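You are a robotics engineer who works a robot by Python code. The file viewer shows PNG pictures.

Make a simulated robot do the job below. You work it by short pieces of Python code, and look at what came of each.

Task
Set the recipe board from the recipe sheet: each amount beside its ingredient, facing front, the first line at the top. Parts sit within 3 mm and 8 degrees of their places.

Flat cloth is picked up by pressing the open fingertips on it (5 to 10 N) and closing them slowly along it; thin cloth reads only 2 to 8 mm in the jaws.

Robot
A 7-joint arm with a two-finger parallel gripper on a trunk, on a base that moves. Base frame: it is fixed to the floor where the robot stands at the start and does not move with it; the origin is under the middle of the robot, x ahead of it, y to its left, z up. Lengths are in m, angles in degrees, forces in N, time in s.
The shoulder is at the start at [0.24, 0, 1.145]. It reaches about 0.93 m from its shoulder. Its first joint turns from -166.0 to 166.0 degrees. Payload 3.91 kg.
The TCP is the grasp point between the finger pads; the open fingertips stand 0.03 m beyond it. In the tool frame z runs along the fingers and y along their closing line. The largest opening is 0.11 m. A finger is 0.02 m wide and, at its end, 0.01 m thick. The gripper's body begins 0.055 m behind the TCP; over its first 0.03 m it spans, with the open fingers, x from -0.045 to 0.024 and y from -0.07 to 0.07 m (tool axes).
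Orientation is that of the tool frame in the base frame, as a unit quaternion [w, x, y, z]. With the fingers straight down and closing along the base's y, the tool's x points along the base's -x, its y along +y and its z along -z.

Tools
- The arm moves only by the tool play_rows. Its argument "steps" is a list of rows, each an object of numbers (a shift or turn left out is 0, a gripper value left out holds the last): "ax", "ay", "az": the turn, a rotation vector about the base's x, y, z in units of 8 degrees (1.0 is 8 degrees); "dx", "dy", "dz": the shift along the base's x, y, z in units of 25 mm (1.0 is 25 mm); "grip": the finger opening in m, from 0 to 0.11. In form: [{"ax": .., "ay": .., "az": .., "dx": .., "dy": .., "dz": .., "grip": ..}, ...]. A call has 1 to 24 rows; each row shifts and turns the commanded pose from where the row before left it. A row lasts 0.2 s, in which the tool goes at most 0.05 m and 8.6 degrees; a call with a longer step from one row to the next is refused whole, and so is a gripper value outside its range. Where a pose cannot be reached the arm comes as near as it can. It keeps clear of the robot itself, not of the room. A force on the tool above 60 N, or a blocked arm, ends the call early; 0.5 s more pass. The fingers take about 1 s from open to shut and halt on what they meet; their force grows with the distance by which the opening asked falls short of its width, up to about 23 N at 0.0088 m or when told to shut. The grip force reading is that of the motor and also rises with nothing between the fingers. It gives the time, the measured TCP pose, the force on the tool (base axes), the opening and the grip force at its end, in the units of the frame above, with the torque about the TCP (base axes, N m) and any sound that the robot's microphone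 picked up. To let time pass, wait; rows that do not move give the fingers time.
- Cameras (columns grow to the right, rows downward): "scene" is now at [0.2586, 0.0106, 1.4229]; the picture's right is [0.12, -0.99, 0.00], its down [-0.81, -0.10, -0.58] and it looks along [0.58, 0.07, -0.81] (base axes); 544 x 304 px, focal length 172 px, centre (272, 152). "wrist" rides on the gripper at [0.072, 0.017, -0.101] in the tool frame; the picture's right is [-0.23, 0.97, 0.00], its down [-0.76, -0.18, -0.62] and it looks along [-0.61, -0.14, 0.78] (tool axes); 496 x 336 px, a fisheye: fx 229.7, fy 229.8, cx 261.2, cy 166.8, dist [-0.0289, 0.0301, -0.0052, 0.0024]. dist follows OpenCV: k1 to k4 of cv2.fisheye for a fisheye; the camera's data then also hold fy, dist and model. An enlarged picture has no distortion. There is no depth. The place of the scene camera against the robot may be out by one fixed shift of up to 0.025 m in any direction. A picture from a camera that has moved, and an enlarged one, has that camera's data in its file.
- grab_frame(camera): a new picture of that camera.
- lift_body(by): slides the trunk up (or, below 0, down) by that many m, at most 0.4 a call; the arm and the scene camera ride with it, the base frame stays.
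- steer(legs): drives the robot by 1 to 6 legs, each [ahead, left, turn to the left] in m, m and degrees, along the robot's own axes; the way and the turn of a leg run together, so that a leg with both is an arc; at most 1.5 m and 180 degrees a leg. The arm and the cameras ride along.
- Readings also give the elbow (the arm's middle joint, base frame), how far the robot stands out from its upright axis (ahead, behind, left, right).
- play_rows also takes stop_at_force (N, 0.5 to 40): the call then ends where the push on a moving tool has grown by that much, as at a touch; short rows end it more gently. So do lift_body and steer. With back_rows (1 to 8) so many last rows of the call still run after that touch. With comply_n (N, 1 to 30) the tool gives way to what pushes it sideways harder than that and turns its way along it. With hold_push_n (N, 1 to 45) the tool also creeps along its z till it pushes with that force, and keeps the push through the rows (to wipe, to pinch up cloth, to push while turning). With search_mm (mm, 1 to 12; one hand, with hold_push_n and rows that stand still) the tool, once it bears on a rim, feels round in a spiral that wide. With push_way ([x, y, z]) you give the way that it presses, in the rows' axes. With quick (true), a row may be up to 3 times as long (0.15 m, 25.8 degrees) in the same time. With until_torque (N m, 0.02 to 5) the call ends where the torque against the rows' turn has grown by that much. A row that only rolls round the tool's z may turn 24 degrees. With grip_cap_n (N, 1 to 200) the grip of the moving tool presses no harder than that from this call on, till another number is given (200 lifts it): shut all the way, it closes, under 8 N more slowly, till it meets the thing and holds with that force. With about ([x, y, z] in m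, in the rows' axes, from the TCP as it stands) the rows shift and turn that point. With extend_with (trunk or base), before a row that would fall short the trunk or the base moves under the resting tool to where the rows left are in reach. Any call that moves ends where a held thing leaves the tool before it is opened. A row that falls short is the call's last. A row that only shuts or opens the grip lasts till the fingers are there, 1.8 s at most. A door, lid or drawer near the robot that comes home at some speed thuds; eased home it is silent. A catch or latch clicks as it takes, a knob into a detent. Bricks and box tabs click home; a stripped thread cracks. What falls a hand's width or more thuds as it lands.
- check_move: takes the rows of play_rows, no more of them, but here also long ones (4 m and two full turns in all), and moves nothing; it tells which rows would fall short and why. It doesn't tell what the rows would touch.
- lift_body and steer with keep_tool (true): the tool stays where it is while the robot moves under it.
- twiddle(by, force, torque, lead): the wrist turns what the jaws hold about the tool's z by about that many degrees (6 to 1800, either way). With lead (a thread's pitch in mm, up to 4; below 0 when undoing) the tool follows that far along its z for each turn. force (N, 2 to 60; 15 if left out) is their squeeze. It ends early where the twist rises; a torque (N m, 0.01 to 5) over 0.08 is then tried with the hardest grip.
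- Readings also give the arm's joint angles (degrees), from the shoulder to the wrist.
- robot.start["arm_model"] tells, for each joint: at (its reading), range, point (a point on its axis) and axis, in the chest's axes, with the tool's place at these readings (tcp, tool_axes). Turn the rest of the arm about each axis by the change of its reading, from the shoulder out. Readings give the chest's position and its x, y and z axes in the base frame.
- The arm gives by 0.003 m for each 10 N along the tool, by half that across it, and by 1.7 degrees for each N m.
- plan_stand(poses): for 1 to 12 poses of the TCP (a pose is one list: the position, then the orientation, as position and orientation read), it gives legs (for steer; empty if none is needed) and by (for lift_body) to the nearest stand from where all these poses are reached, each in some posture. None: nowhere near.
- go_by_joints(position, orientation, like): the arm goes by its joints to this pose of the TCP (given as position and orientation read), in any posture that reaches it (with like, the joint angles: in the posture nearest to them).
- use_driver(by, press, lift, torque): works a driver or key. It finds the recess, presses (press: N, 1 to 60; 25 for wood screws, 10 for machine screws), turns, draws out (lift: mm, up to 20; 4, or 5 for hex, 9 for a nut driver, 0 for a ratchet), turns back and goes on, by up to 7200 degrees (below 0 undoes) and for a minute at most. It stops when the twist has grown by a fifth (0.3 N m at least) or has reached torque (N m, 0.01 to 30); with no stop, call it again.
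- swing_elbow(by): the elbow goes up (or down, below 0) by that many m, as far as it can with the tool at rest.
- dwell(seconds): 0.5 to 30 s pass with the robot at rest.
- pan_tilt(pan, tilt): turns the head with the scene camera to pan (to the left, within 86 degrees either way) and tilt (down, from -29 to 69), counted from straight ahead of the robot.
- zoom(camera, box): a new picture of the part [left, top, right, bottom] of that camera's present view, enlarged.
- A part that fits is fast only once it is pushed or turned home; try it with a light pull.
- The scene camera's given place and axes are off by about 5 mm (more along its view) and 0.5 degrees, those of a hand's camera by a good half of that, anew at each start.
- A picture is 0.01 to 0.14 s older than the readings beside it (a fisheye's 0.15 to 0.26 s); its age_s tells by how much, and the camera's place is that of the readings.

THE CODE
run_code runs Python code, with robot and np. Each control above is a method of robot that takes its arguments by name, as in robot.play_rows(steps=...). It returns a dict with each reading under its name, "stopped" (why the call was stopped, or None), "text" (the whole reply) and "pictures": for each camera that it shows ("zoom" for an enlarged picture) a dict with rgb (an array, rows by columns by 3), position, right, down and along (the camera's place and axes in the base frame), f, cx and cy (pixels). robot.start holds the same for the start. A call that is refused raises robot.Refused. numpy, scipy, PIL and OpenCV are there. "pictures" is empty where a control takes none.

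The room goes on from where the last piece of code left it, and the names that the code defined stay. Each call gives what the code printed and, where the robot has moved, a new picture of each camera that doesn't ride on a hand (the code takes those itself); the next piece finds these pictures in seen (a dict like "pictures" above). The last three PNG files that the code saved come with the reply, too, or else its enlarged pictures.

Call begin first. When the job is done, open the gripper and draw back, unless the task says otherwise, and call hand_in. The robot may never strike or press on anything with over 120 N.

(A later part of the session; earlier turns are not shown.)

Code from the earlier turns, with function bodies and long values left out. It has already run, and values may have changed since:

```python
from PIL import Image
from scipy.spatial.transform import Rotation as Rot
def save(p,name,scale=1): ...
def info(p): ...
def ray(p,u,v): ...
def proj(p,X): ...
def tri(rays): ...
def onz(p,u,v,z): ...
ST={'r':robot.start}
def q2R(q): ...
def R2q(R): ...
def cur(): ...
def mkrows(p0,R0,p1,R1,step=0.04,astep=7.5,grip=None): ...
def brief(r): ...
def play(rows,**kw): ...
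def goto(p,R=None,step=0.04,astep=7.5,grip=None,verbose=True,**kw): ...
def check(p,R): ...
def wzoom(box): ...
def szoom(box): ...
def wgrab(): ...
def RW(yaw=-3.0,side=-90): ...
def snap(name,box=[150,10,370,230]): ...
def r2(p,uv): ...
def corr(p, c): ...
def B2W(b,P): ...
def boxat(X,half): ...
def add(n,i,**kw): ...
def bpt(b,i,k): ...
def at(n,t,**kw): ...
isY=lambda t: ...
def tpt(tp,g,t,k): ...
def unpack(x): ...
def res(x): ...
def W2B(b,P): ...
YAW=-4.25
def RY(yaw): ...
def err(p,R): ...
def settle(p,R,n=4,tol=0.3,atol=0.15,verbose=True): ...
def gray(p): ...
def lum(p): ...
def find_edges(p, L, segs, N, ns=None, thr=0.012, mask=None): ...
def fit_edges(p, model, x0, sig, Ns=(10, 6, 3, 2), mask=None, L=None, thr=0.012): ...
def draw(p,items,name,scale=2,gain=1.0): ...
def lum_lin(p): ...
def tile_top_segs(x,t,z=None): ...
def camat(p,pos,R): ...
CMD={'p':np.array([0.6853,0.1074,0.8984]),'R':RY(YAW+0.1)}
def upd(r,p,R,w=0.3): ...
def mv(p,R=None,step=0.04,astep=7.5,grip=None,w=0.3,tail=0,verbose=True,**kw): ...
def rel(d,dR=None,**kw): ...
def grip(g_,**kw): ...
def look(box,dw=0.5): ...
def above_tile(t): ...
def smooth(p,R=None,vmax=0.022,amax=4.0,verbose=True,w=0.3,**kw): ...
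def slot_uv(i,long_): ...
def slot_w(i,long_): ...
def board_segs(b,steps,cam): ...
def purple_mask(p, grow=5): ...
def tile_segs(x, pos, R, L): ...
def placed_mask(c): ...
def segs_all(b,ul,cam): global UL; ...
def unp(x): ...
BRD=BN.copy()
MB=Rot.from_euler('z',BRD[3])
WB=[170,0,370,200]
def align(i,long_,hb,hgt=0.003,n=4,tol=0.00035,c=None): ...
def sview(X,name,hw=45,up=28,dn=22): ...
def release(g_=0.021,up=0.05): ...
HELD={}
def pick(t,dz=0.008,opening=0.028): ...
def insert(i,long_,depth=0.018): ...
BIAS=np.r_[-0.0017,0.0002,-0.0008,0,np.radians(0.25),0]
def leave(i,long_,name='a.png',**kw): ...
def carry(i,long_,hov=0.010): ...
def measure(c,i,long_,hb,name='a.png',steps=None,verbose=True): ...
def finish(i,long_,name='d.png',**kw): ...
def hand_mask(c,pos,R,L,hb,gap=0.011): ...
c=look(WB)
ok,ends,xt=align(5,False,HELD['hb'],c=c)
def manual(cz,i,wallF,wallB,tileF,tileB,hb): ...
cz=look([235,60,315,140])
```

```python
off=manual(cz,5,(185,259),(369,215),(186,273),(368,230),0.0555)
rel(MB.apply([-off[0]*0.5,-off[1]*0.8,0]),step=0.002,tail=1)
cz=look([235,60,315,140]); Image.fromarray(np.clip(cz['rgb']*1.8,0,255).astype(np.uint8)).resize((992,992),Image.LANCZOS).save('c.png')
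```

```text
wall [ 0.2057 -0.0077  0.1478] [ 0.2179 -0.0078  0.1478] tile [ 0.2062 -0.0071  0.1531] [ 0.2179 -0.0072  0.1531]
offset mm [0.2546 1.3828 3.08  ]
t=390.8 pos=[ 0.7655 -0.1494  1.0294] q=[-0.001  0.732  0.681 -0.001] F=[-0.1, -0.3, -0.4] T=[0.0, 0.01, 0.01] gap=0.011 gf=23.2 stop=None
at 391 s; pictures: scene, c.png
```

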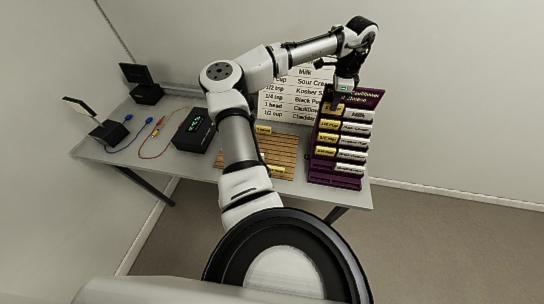

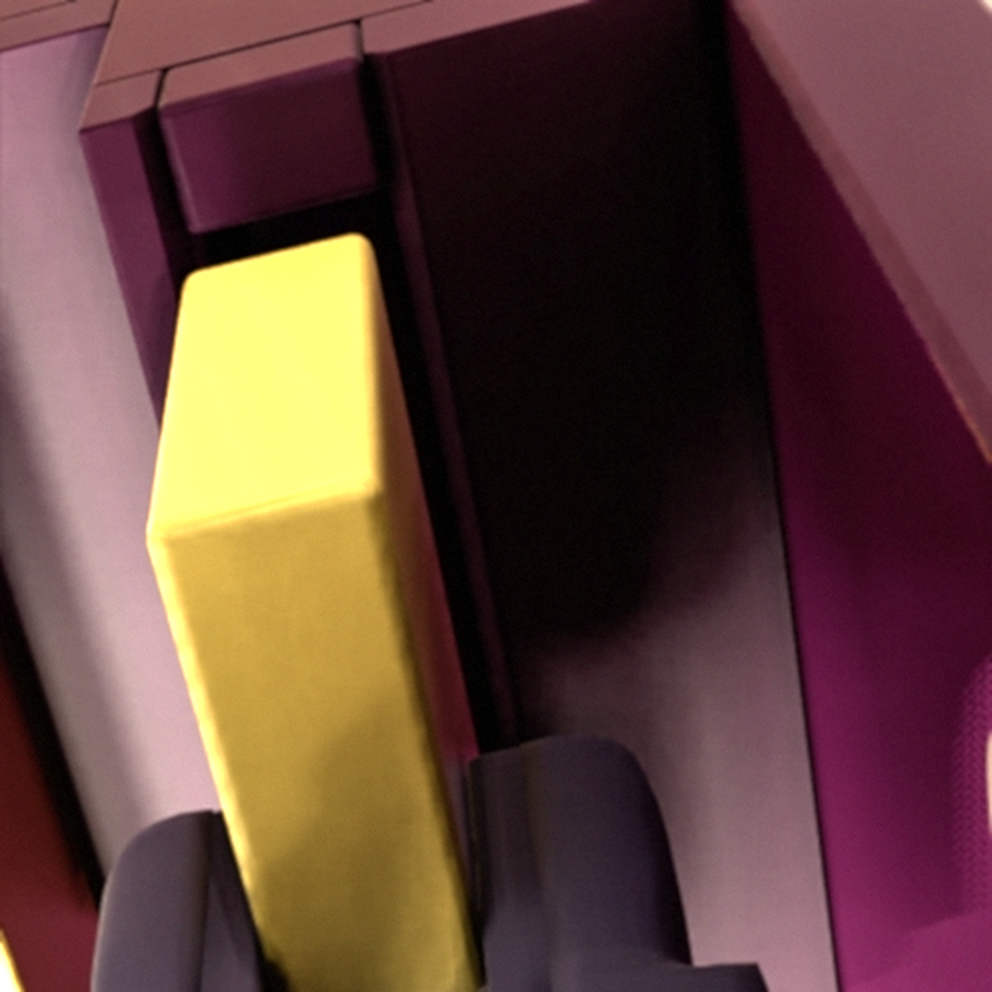

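```python
off=manual(cz,5,(192,234),(376,190),(186,273),(368,230),0.0555)
assert abs(off[1])<0.0006 and abs(off[0])<0.001
z0=CMD['p'][2]
r=rel([0,0,-0.0135],step=0.002,stop_at_force=3)
print('sank',z0-r['position'][2])
cz=look([235,60,315,140]); print(ST['r'].get('mean force')); Image.fromarray(np.clip(cz['rgb']*1.8,0,255).astype(np.uint8)).resize((992,992),Image.LANCZOS).save('c.png')
sview(slot_w(5,False)+[0.02,0,0.02],'b.png');
```

```text
wall [ 0.2064 -0.0074  0.1478] [ 0.2185 -0.0075  0.1478] tile [ 0.206  -0.0082  0.1531] [ 0.2178 -0.0083  0.1531]
offset mm [-0.5498 -0.0048  3.08  ]
t=393.0 pos=[ 0.7652 -0.1502  1.017 ] q=[-0.001  0.732  0.681 -0.001] F=[0.1, 0.2, 0.0] T=[0.0, -0.01, 0.01] gap=0.011 gf=22.6 stop=None
sank 0.012718204096109575
[0.38, -0.11, -0.96]
at 393 s; pictures: scene, c.png, b.png
```

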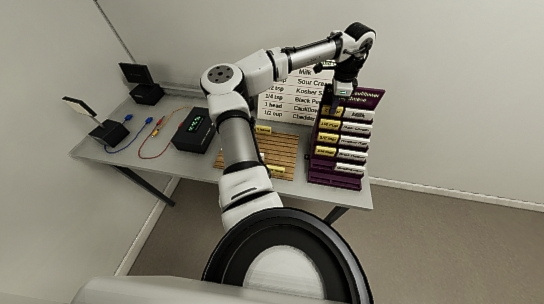

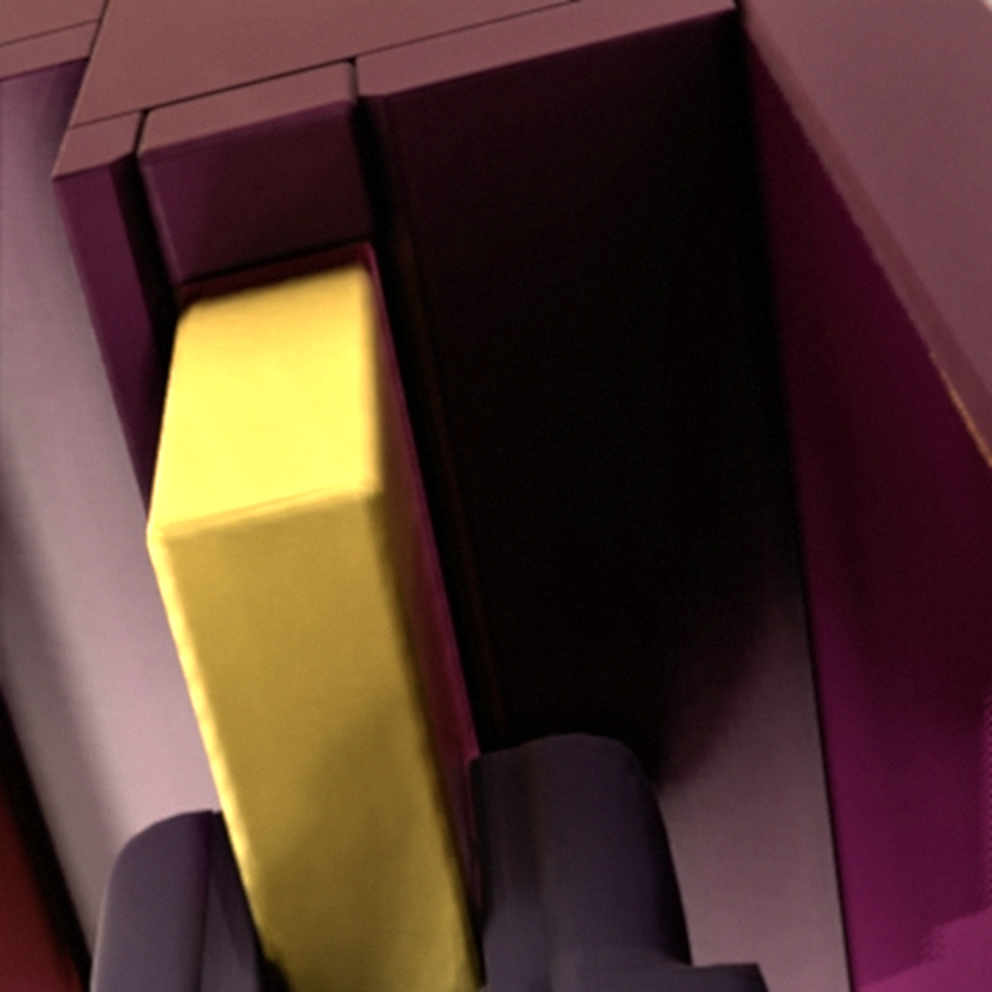

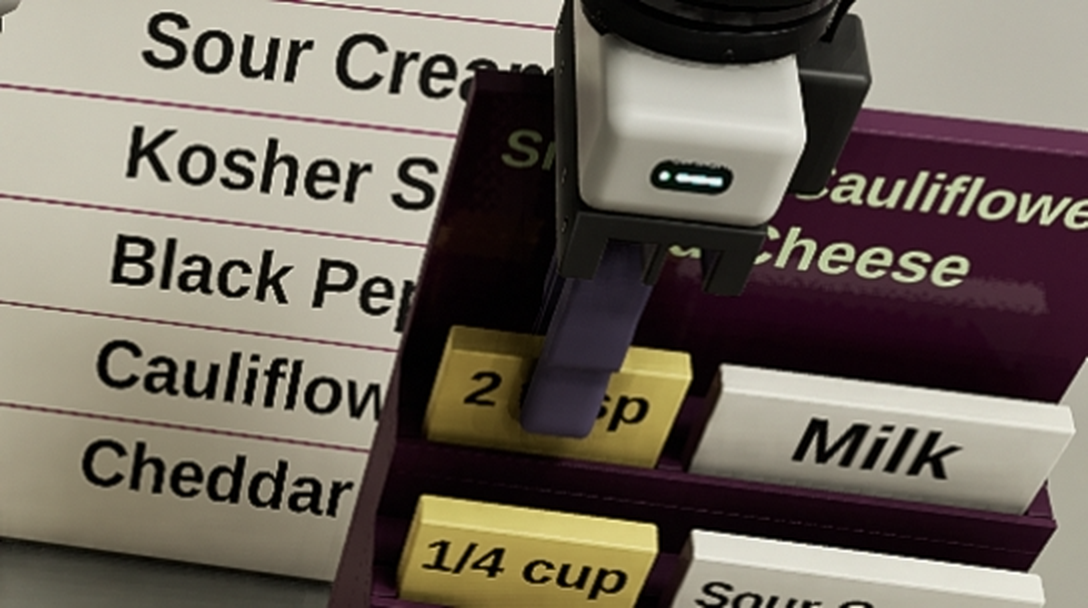

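```python
leave(5,False,name='d.png',g_=0.018)
pick('1 head')
carry(1,False)
c=look(WB); ends,xt,xb=measure(c,1,False,HELD['hb'])
```

```text
t=394.8 pos=[ 0.7652 -0.1501  1.0168] q=[-0.001  0.732  0.681 -0.001] F=[0.3, -0.3, 0.8] T=[-0.01, 0.01, 0.03] gap=0.0176 gf=0.1 stop=None
t=396.4 pos=[ 0.7642 -0.1489  1.0454] q=[-0.001  0.732  0.681 -0.001] F=[0.2, 0.1, 0.1] T=[-0.02, 0.0, 0.01] gap=0.0176 gf=0.0 stop=None
1 head seen [0.7885 0.1165] -4.02 prior [0.7879 0.115 ] rms 0.63 56
t=406.8 pos=[0.7892 0.1152 0.8568] q=[-0.001  0.732  0.681 -0.002] F=[-0.3, 0.7, -0.4] T=[0.01, 0.04, 0.0] gap=0.011 gf=22.5 stop=None
t=411.1 pos=[0.7883 0.1152 0.9265] q=[-0.001  0.732  0.681 -0.002] F=[-0.7, 0.7, -0.9] T=[-0.01, -0.01, -0.01] gap=0.011 gf=22.6 stop=None
hb 0.052532360384787924
t=419.3 pos=[ 0.6071 -0.1363  0.9156] q=[-0.001  0.732  0.681 -0.002] F=[0.1, -0.2, -0.7] T=[-0.03, -0.02, -0.03] gap=0.011 gf=22.9 stop=None
pose corr mm [-1.29  0.91  0.35] deg [-0.2   0.44 -0.08] rms 0.73 n 110 | tile in hand [-0.36  0.23 52.62] [ 0.04 -0.41 -0.03] rms 0.48 n 49
  bottom ends off slot (u,v,w) mm: left [ 0.12  0.6  11.38] right [ 0.12  0.61 12.19]
at 420 s; pictures: scene, d.png, c.png, a.png
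```

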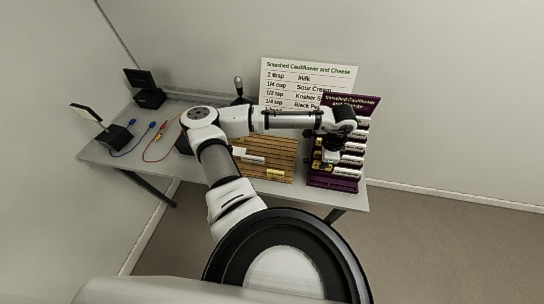

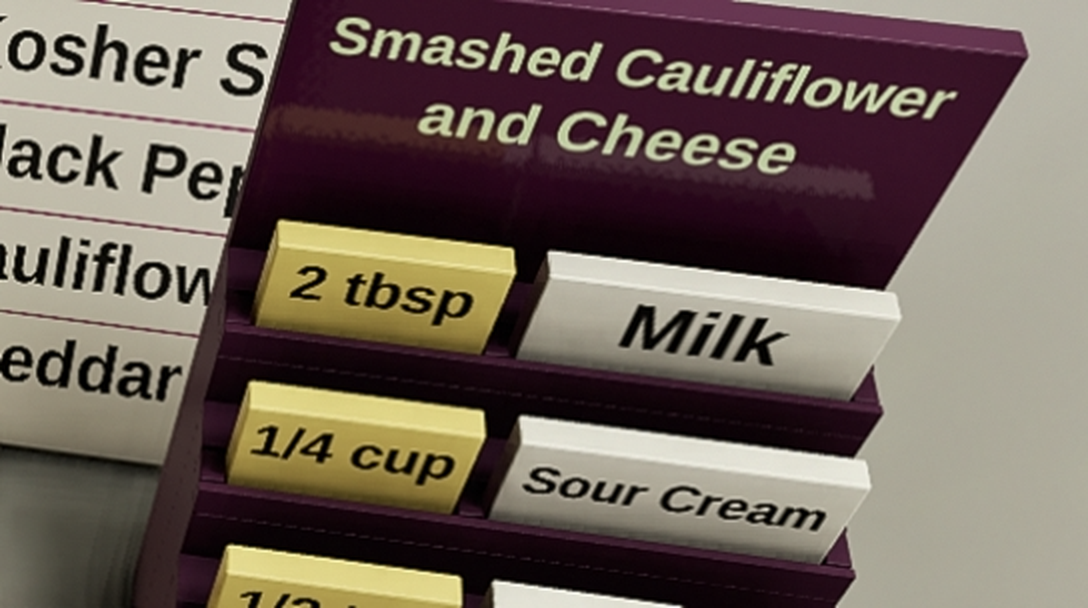

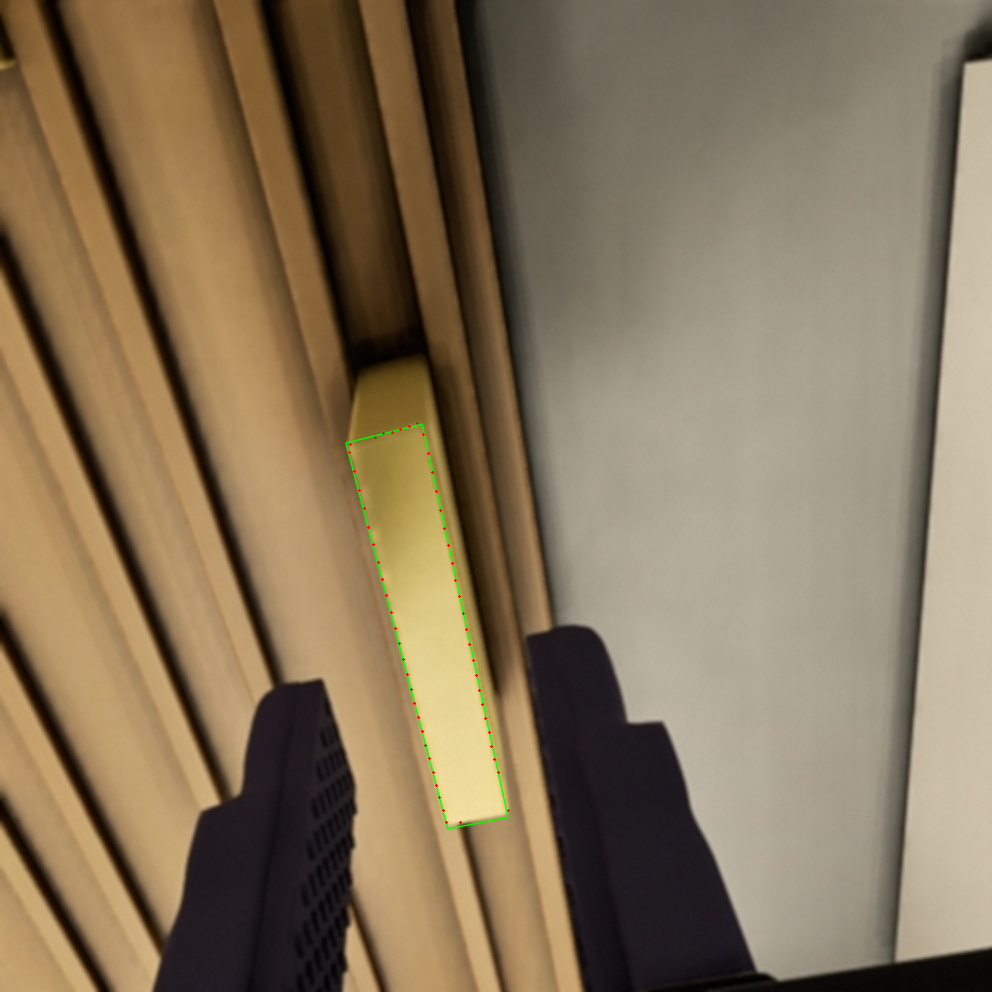

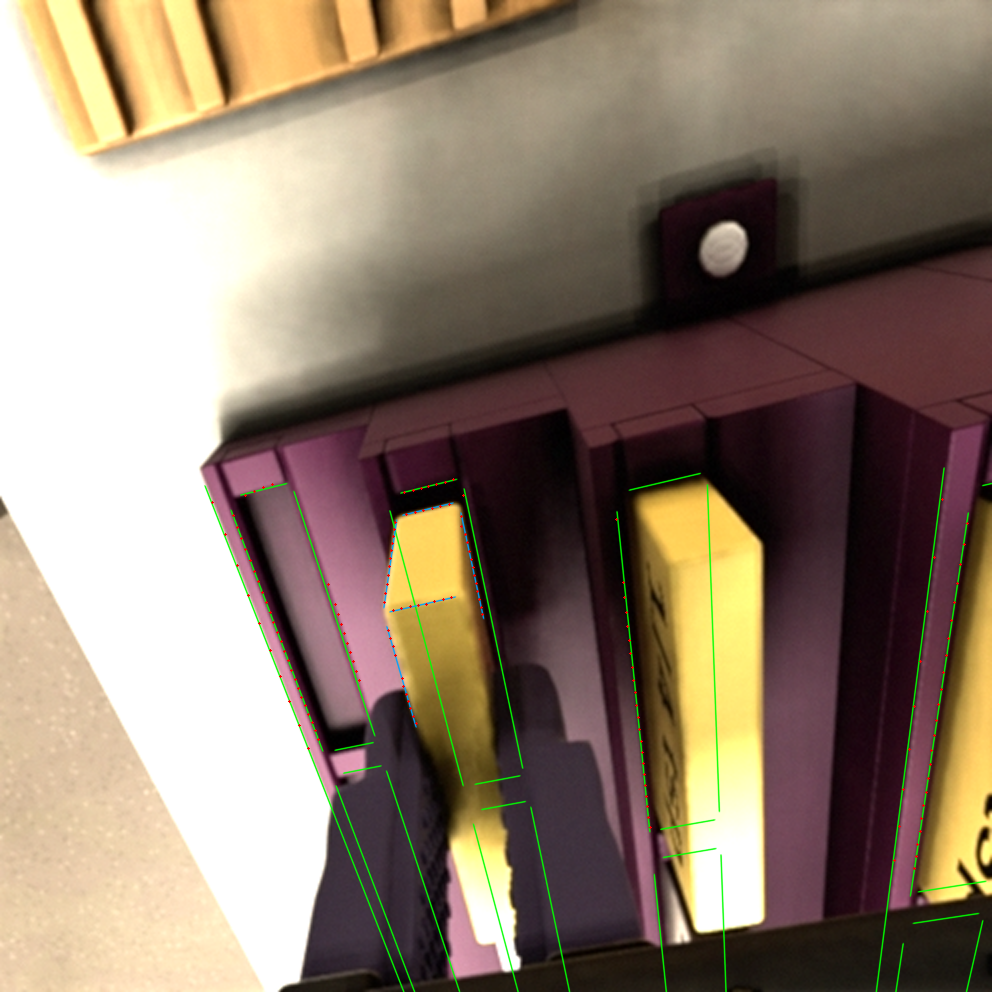

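```python
ok,ends,xt=align(1,False,HELD['hb'],c=c)
assert ok
assert finish(1,False)
pick('1/2 cup')
carry(0,False)
c=look(WB); ends,xt,xb=measure(c,0,False,HELD['hb'])
```

```text
pose corr mm [-1.29  0.91  0.35] deg [-0.2   0.44 -0.08] rms 0.73 n 110 | tile in hand [-0.36  0.23 52.62] [ 0.04 -0.41 -0.03] rms 0.48 n 49
  bottom ends off slot (u,v,w) mm: left [ 0.12  0.6  11.38] right [ 0.12  0.61 12.19]
pose corr mm [-2.29 -1.94  0.82] deg [ 0.24  0.39 -0.18] rms 0.76 n 81 | tile in hand [-0.49  0.16 52.8 ] [ 0.1  -0.45 -0.02] rms 0.47 n 47
  bottom ends off slot (u,v,w) mm: left [-0.76 -2.64  3.12] right [-0.91 -2.63  3.44]
pose corr mm [-2.89 -1.78  1.1 ] deg [-0.02  0.06 -0.02] rms 0.77 n 76 | tile in hand [-0.48  0.14 52.81] [ 0.1  -0.43 -0.02] rms 0.44 n 46
  bottom ends off slot (u,v,w) mm: left [-0.46 -0.49  3.26] right [-0.41 -0.49  3.85]
pose corr mm [-1.89 -1.69  0.42] deg [-0.24  0.49  0.06] rms 0.82 n 92 | tile in hand [-0.48  0.13 52.84] [ 0.12 -0.43 -0.03] rms 0.50 n 46
  bottom ends off slot (u,v,w) mm: left [ 0.45 -0.14  2.4 ] right [ 0.61 -0.14  3.29]
aligned
t=424.7 pos=[ 0.6065 -0.1333  0.9029] q=[-0.001  0.732  0.681 -0.002] F=[-0.2, 0.8, -1.1] T=[-0.01, 0.02, -0.04] gap=0.011 gf=22.6 stop=stopped in row 5: the force on the tool changed by as much as was asked; the commanded pose now lies on the row's line, as far along as the tool got
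sank 2.7 mean F [0.15, 0.36, -0.41]
pose corr mm [ 0.04 -1.29 -0.3 ] deg [ 0.3   0.39 -0.24] rms 0.70 n 88 | tile in hand [-0.7  -0.03 53.16] [ 0.19 -0.53 -0.01] rms 0.48 n 45
  bottom ends off slot (u,v,w) mm: left [ 0.65  2.21 -1.07] right [ 0.42  2.21 -0.72]
NOT SEATED
Traceback (most recent call last):
  File "code53", line 4, in <module>
    assert finish(1,False)
           ~~~~~~^^^^^^^^^
AssertionError
at 425 s; pictures: scene, a.png, b.png
```

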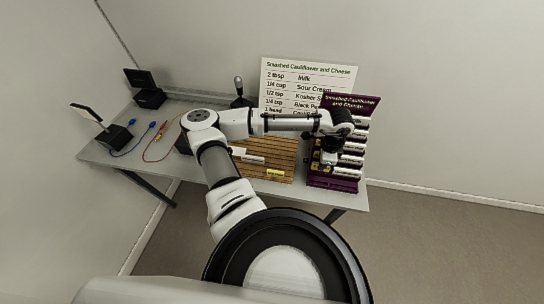

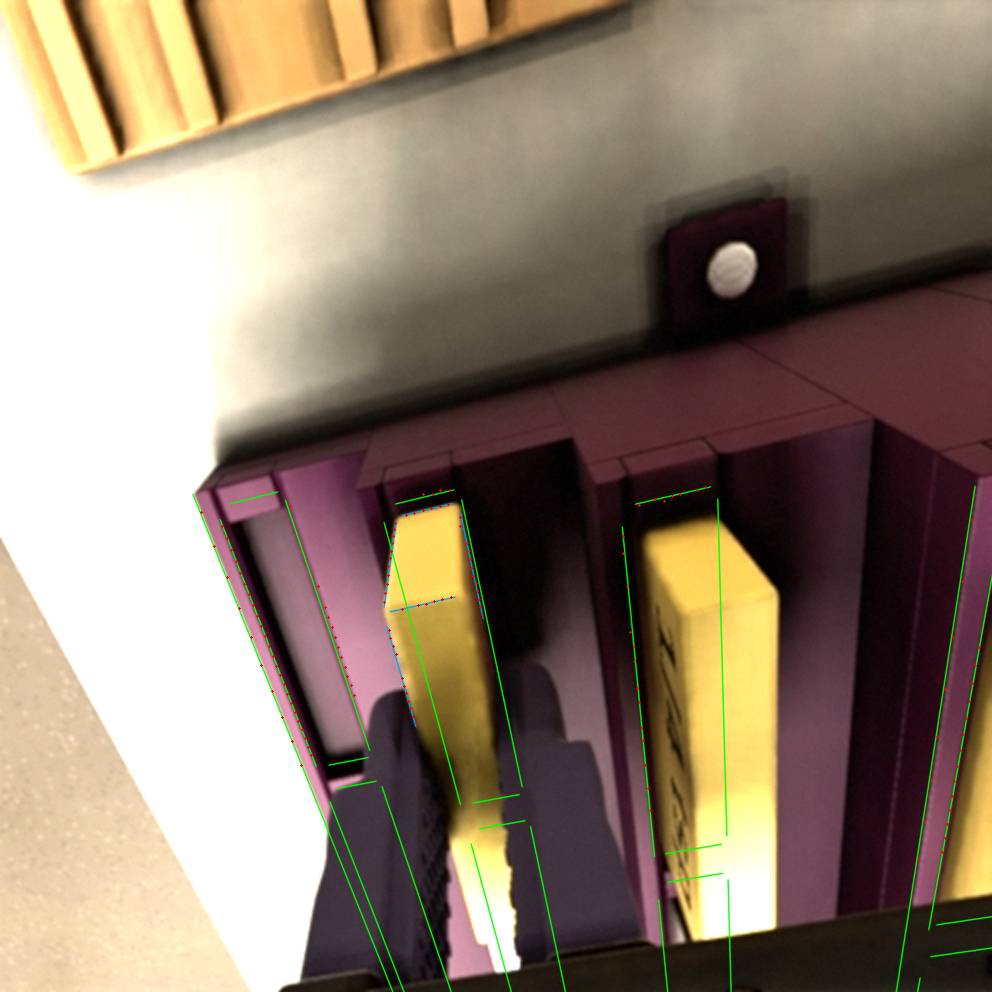

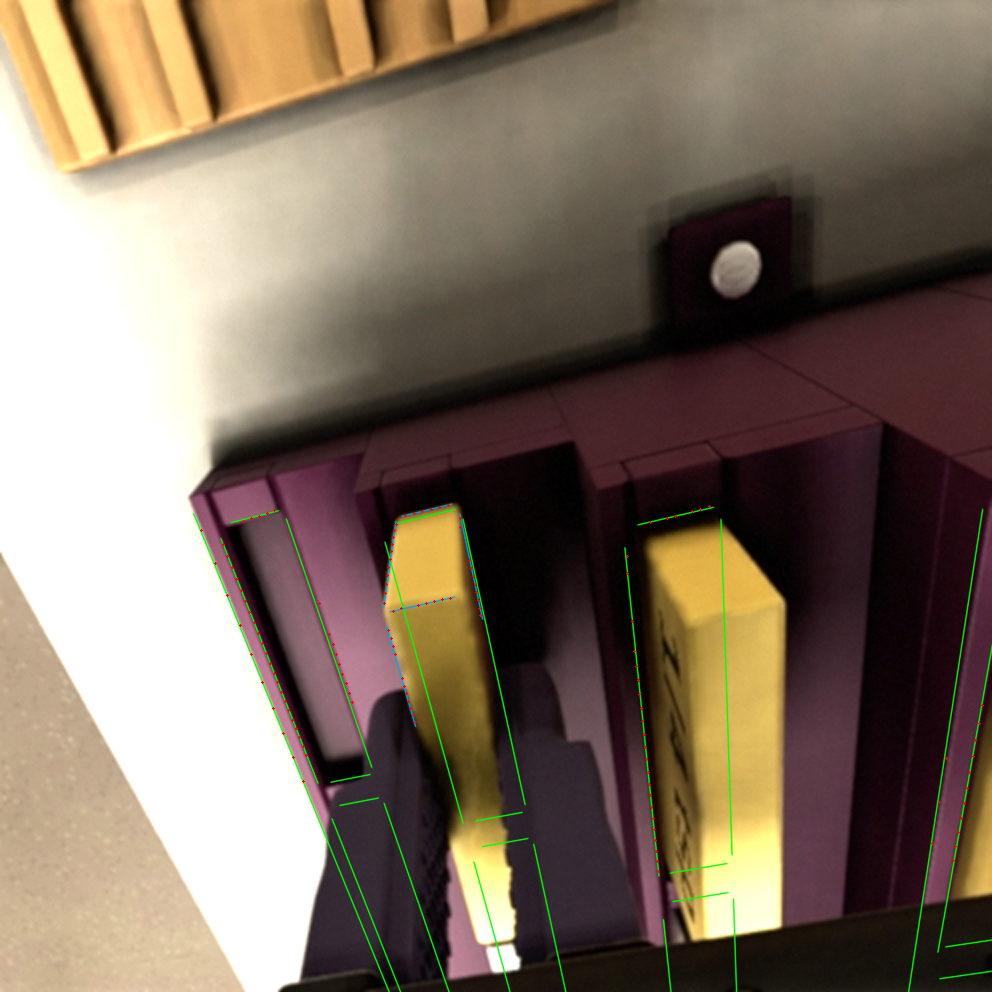

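```python
def close(name='c.png',box=[235,60,315,140],gain=1.8):
    cz=look(box); Image.fromarray(np.clip(cz['rgb']*gain,0,255).astype(np.uint8)).resize((992,992),Image.LANCZOS).save(name); return cz
rel([0,0,0.003],step=0.002,verbose=False)
rel(MB.apply([-0.0003,-0.0026,0]),step=0.002,tail=1)
cz=close()
c=look(WB); ends,xt,xb=measure(c,1,False,HELD['hb'])
```

```text
t=426.4 pos=[ 0.6076 -0.1373  0.9064] q=[-0.001  0.732  0.681 -0.002] F=[-0.7, 0.6, 0.0] T=[0.02, 0.0, 0.01] gap=0.011 gf=23.3 stop=None
pose corr mm [ 0.02 -0.47 -0.42] deg [-0.07  0.42 -0.11] rms 0.77 n 95 | tile in hand [-0.5   0.12 52.85] [ 0.12 -0.44 -0.03] rms 0.44 n 46
  bottom ends off slot (u,v,w) mm: left [0.34 0.27 1.95] right [0.29 0.27 2.64]
at 427 s; pictures: scene, c.png, a.png
```

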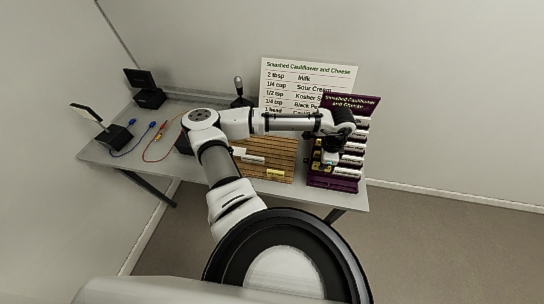

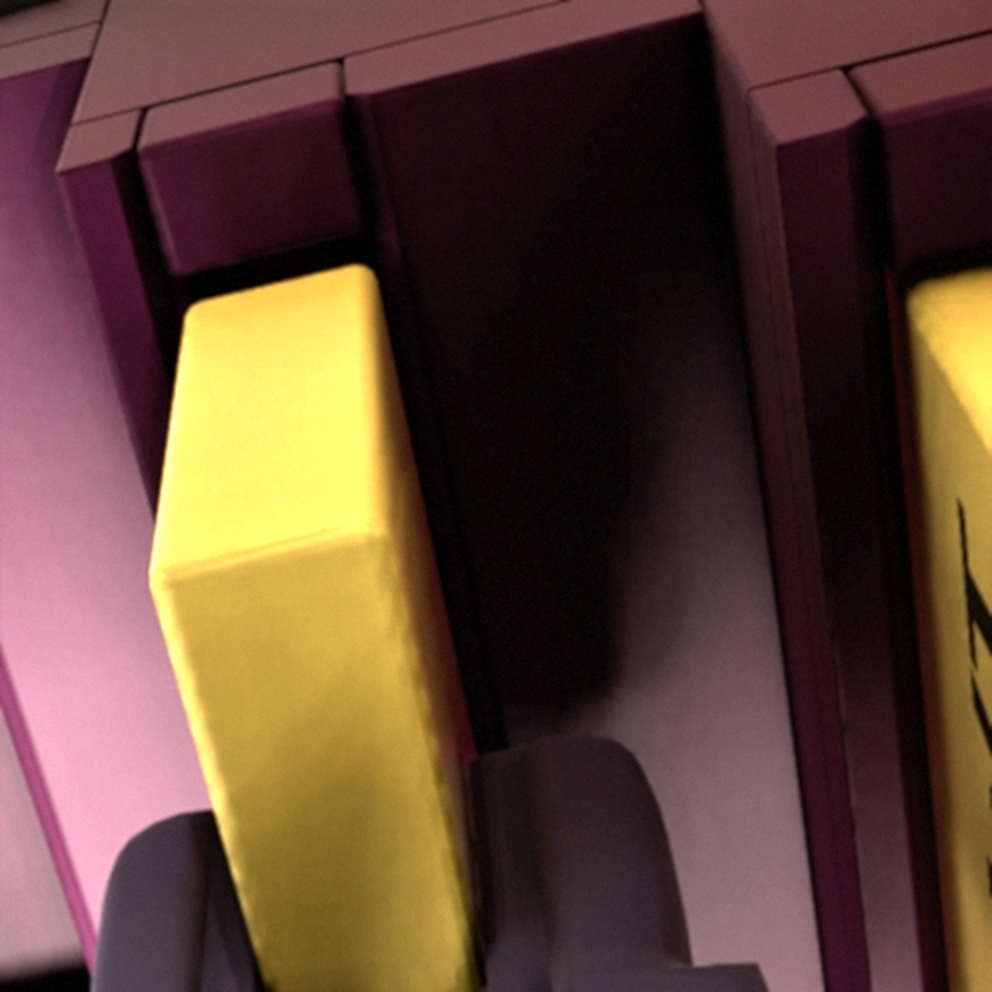

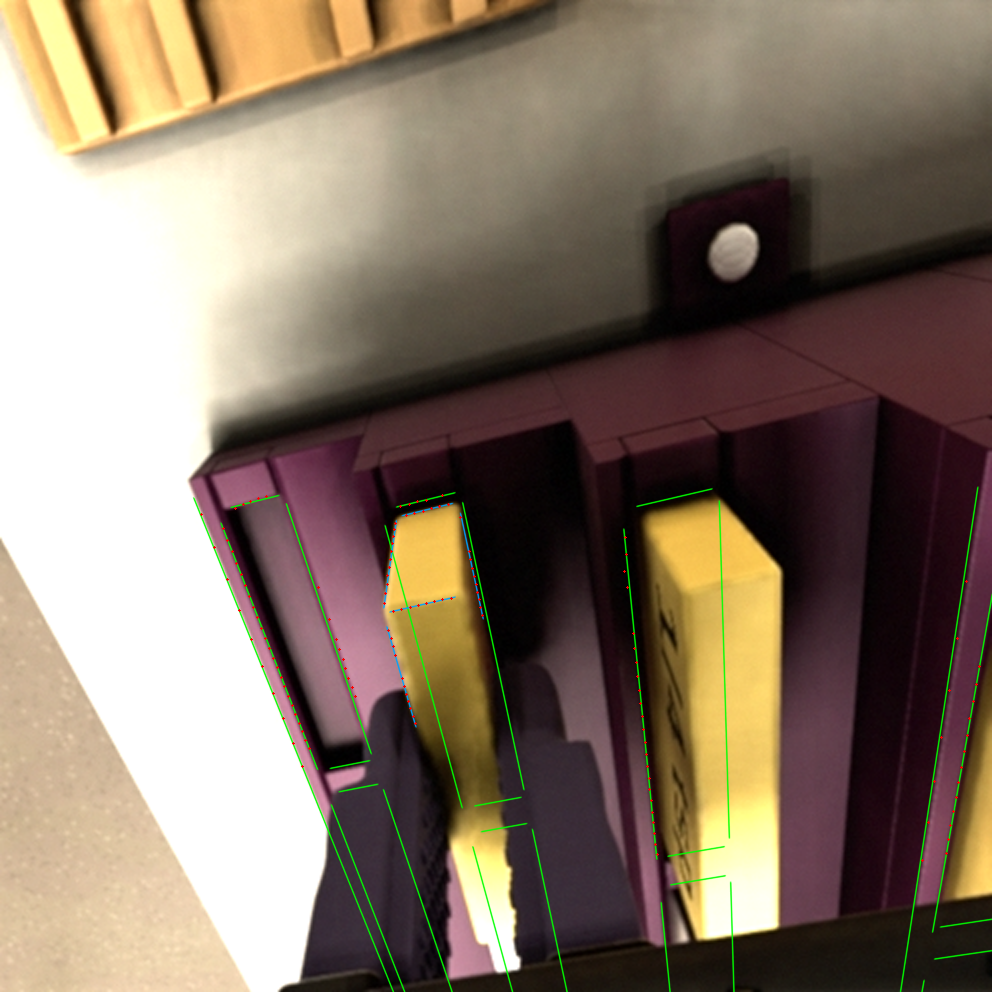

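```python
off=manual(cz,1,(172,277),(362,232),(188,306),(373,261),0.0528)
assert finish(1,False)
pick('1/2 cup')
carry(0,False)
rel([0,0,-0.007],step=0.003,tail=1)
c=look(WB); ends,xt,xb=measure(c,0,False,HELD['hb'])
cz=close()
```

```text
wall [ 0.0438 -0.0066  0.0278] [ 0.0562 -0.0066  0.0278] tile [ 0.0449 -0.0073  0.032 ] [ 0.0567 -0.0073  0.032 ]
offset mm [0.7887 0.0805 1.9618]
t=430.0 pos=[ 0.607  -0.1377  0.8923] q=[-0.001  0.732  0.681 -0.002] F=[0.6, -0.4, -0.2] T=[-0.02, -0.01, -0.01] gap=0.011 gf=22.5 stop=stopped in row 10: the force on the tool changed by as much as was asked; the commanded pose now lies on the row's line, as far along as the tool got
sank 13.6 mean F [-1.37, 0.03, -0.27]
pose corr mm [-1.16 -2.35 -0.53] deg [-0.01  0.58 -0.03] rms 0.77 n 84 | tile in hand [ 0.13  0.33 52.59] [ 0.05  0.09 -0.  ] rms 0.60 n 30
  bottom ends off slot (u,v,w) mm: left [  0.47  -2.77 -11.15] right [  0.47  -2.77 -11.17]
t=431.7 pos=[ 0.6075 -0.1364  0.8909] q=[-0.002  0.732  0.681 -0.002] F=[-0.3, -0.1, 0.7] T=[-0.04, 0.02, 0.02] gap=0.011 gf=22.9 stop=None
mean F [-0.22, 0.33, -0.77]
pose corr mm [-0.73 -2.15  0.72] deg [-0.1   0.55 -0.  ] rms 0.80 n 82 | tile in hand [ 0.13  0.32 52.59] [ 0.04  0.06 -0.  ] rms 0.55 n 30
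  bottom ends off slot (u,v,w) mm: left [  0.47  -2.63 -12.11] right [  0.51  -2.63 -11.99]
t=433.6 pos=[ 0.6075 -0.1364  0.8909] q=[-0.001  0.732  0.681 -0.001] F=[0.6, 0.2, -0.5] T=[0.0, 0.01, 0.0] gap=0.021 gf=0.0 stop=None
t=435.2 pos=[ 0.6088 -0.1375  0.92  ] q=[-0.001  0.732  0.681 -0.001] F=[0.2, -0.5, 0.0] T=[-0.01, 0.0, -0.02] gap=0.021 gf=0.1 stop=None
1/2 cup seen [0.5822 0.0388] -3.95 prior [0.5817 0.0381] rms 0.44 57
t=445.5 pos=[0.5801 0.0385 0.8569] q=[-0.001  0.732  0.681  0.001] F=[0.3, 0.7, 0.1] T=[0.02, -0.01, 0.02] gap=0.011 gf=23.0 stop=None
t=449.8 pos=[0.5829 0.0385 0.9255] q=[-0.002  0.732  0.681  0.002] F=[-0.3, 0.0, -0.2] T=[0.01, -0.03, -0.01] gap=0.011 gf=23.2 stop=None
hb 0.05258236038478792
t=455.4 pos=[ 0.5674 -0.1344  0.8843] q=[-0.001  0.732  0.681  0.001] F=[0.4, -0.4, -0.7] T=[0.0, -0.02, 0.05] gap=0.011 gf=23.5 stop=None
t=456.5 pos=[ 0.5684 -0.1331  0.8772] q=[-0.001  0.732  0.681  0.001] F=[-0.6, 0.4, 0.1] T=[0.02, -0.02, 0.01] gap=0.011 gf=22.9 stop=None
pose corr mm [-0.92 -1.92 -1.11] deg [ 0.09  0.15 -0.17] rms 0.70 n 65 | tile in hand [-1.04  0.13 52.84] [ 0.08 -0.57 -0.05] rms 0.53 n 39
  bottom ends off slot (u,v,w) mm: left [ 1.04 -2.84  2.47] right [ 0.94 -2.84  3.01]
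at 458 s; pictures: scene, d.png, a.png, c.png
```

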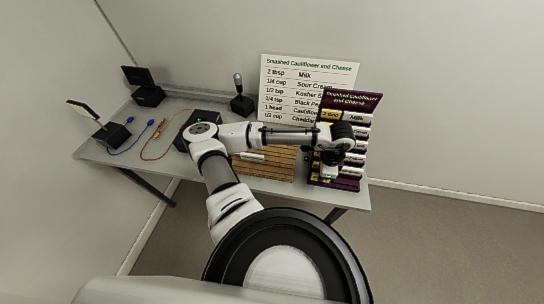

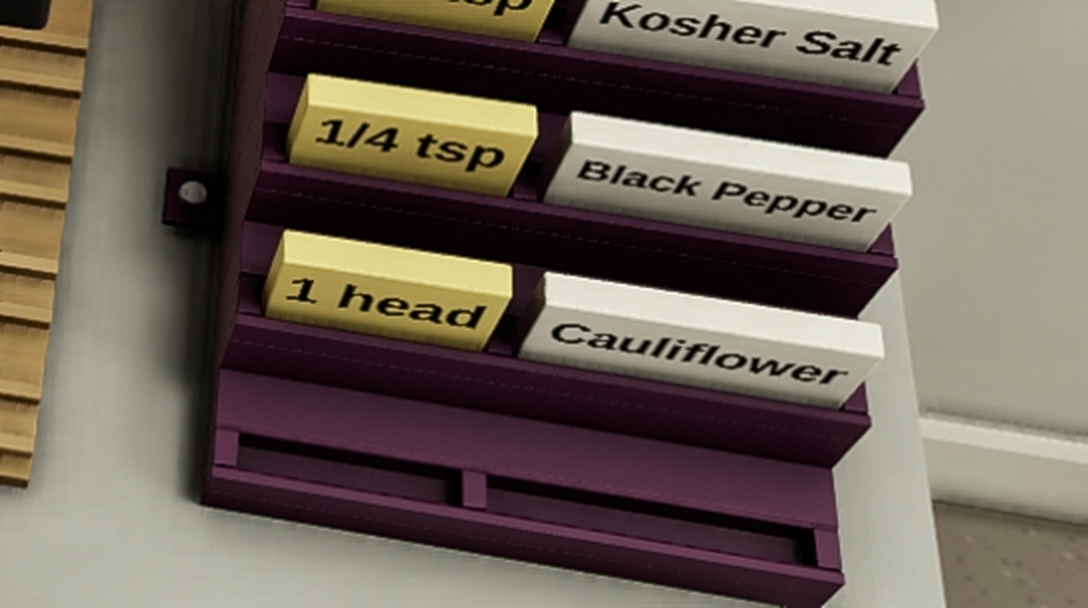

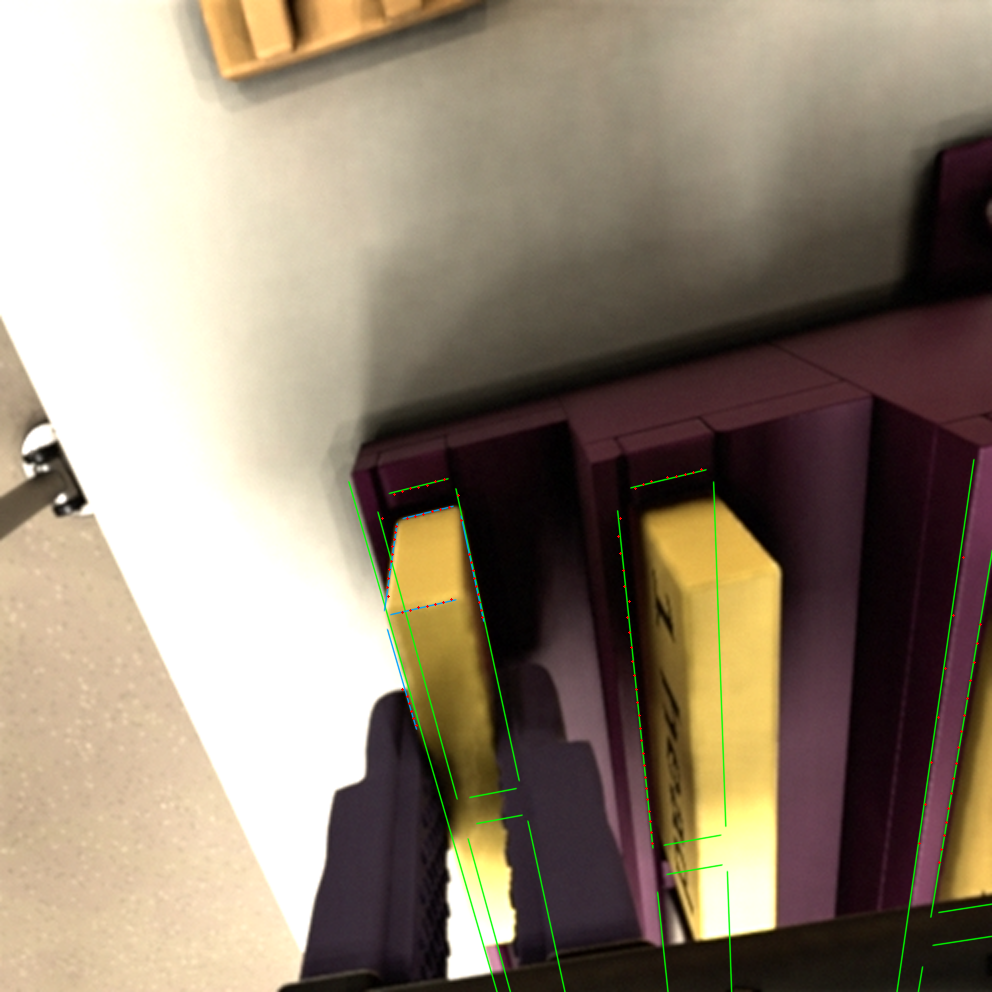

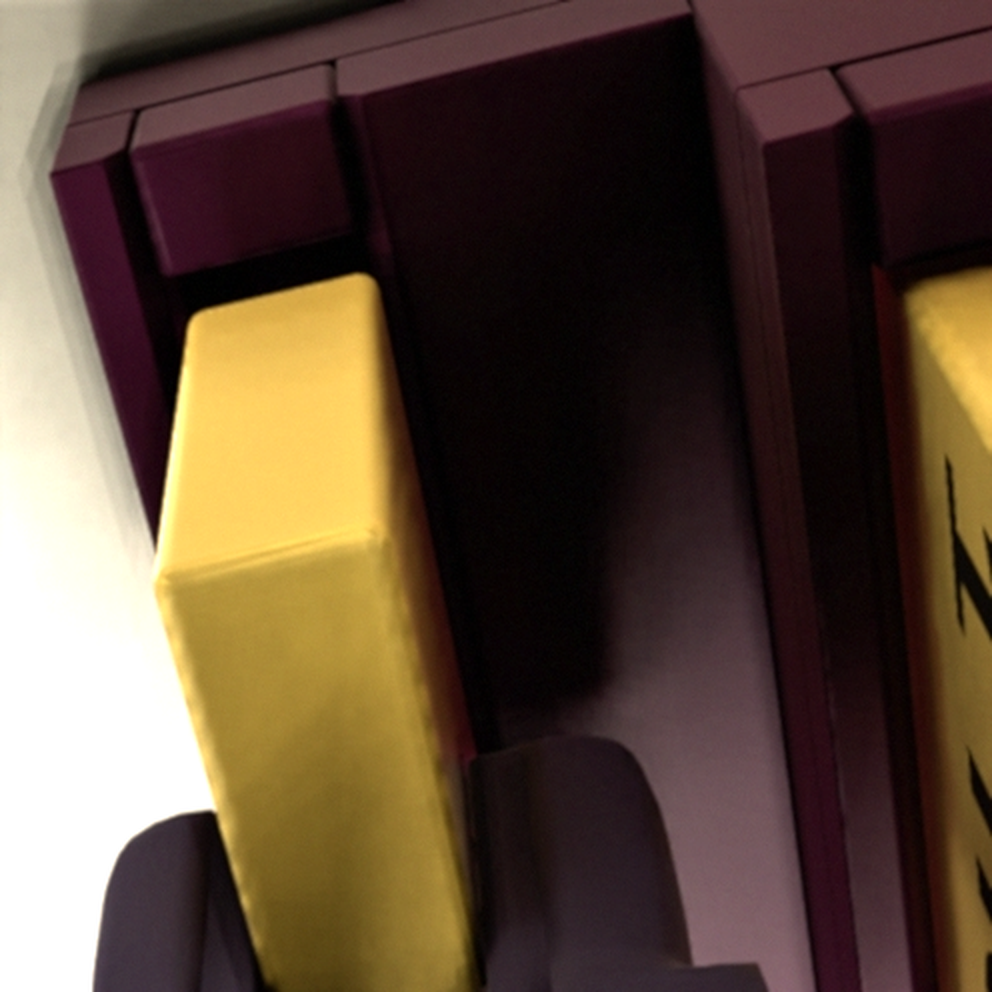

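```python
off=manual(cz,0,(165,277),(352,232),(190,315),(375,270),0.0528)
rel(MB.apply([-off[0]*0.8,-off[1]*0.8,0]),step=0.002,tail=1)
cz=close()
```

```text
wall [ 0.0045 -0.008  -0.0022] [ 0.0167 -0.008  -0.0022] tile [ 0.0061 -0.0091  0.0031] [ 0.0179 -0.0091  0.0031]
offset mm [ 1.4076 -0.2899  3.0962]
t=458.0 pos=[ 0.5669 -0.1332  0.8778] q=[-0.001  0.732  0.681  0.001] F=[-0.4, 0.9, -0.4] T=[0.0, -0.02, -0.03] gap=0.011 gf=22.6 stop=None
at 459 s; pictures: scene, c.png
```

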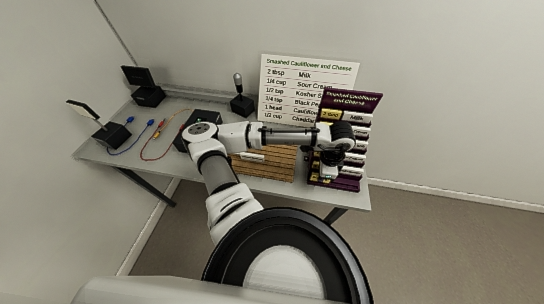

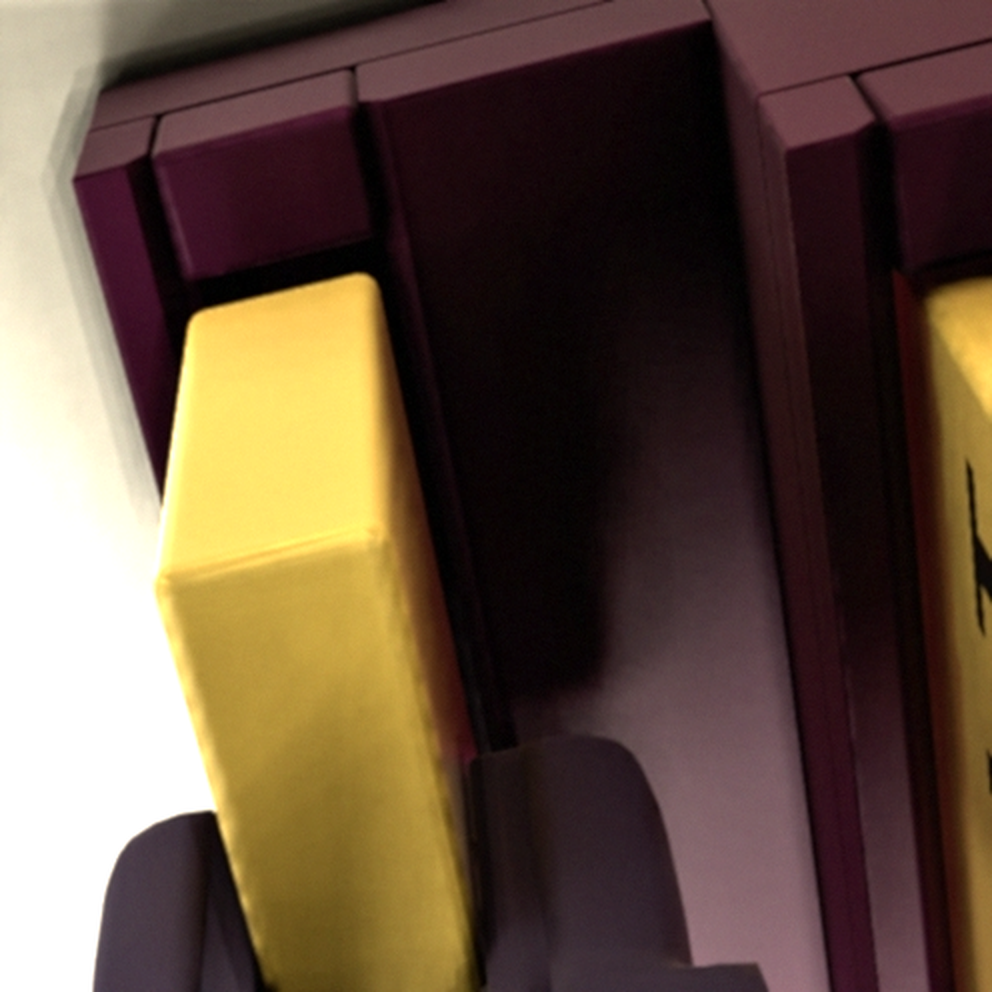

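```python
off=manual(cz,0,(186,281),(373,236),(190,315),(375,270),0.0528)
assert abs(off[1])<0.0006
z0=CMD['p'][2]
r=rel([0,0,-0.018],step=0.002,stop_at_force=3)
sank=z0-r['position'][2]; print('sank',sank)
r=robot.dwell(seconds=0.6); print(r.get('mean force'))
assert sank>0.0135
leave(0,False,name='d.png')
smooth([0.66,0.21,0.96],RY(YAW),vmax=0.04)
play([{'grip':0.11}])
F4=look([170,0,370,200]); save(F4,'a.png',2)
```

```text
wall [ 0.0046 -0.0083 -0.0022] [ 0.0169 -0.0083 -0.0022] tile [ 0.005  -0.0089  0.0031] [ 0.0168 -0.0089  0.0031]
offset mm [0.164  0.2501 3.0962]
t=461.2 pos=[ 0.5654 -0.1338  0.86  ] q=[-0.001  0.732  0.681  0.001] F=[0.1, 0.5, 1.3] T=[0.03, -0.03, 0.01] gap=0.011 gf=22.5 stop=stopped in row 10: the force on the tool changed by as much as was asked; the commanded pose now lies on the row's line, as far along as the tool got
sank 0.01703437414623621
[0.07, 0.18, 0.32]
t=463.2 pos=[ 0.5654 -0.1338  0.86  ] q=[-0.001  0.732  0.681  0.001] F=[0.1, 0.4, -0.4] T=[-0.01, 0.0, -0.01] gap=0.021 gf=0.1 stop=None
t=464.8 pos=[ 0.5637 -0.1331  0.8888] q=[-0.001  0.732  0.681  0.001] F=[0.0, 0.4, -0.2] T=[0.02, 0.03, -0.02] gap=0.021 gf=0.1 stop=None
t=470.5 pos=[0.658  0.2085 0.9603] q=[-0.001  0.732  0.681  0.   ] F=[-0.1, 0.1, -0.3] T=[0.0, -0.02, -0.01] gap=0.021 gf=0.0 stop=None
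at 472 s; pictures: scene, d.png, a.png
```

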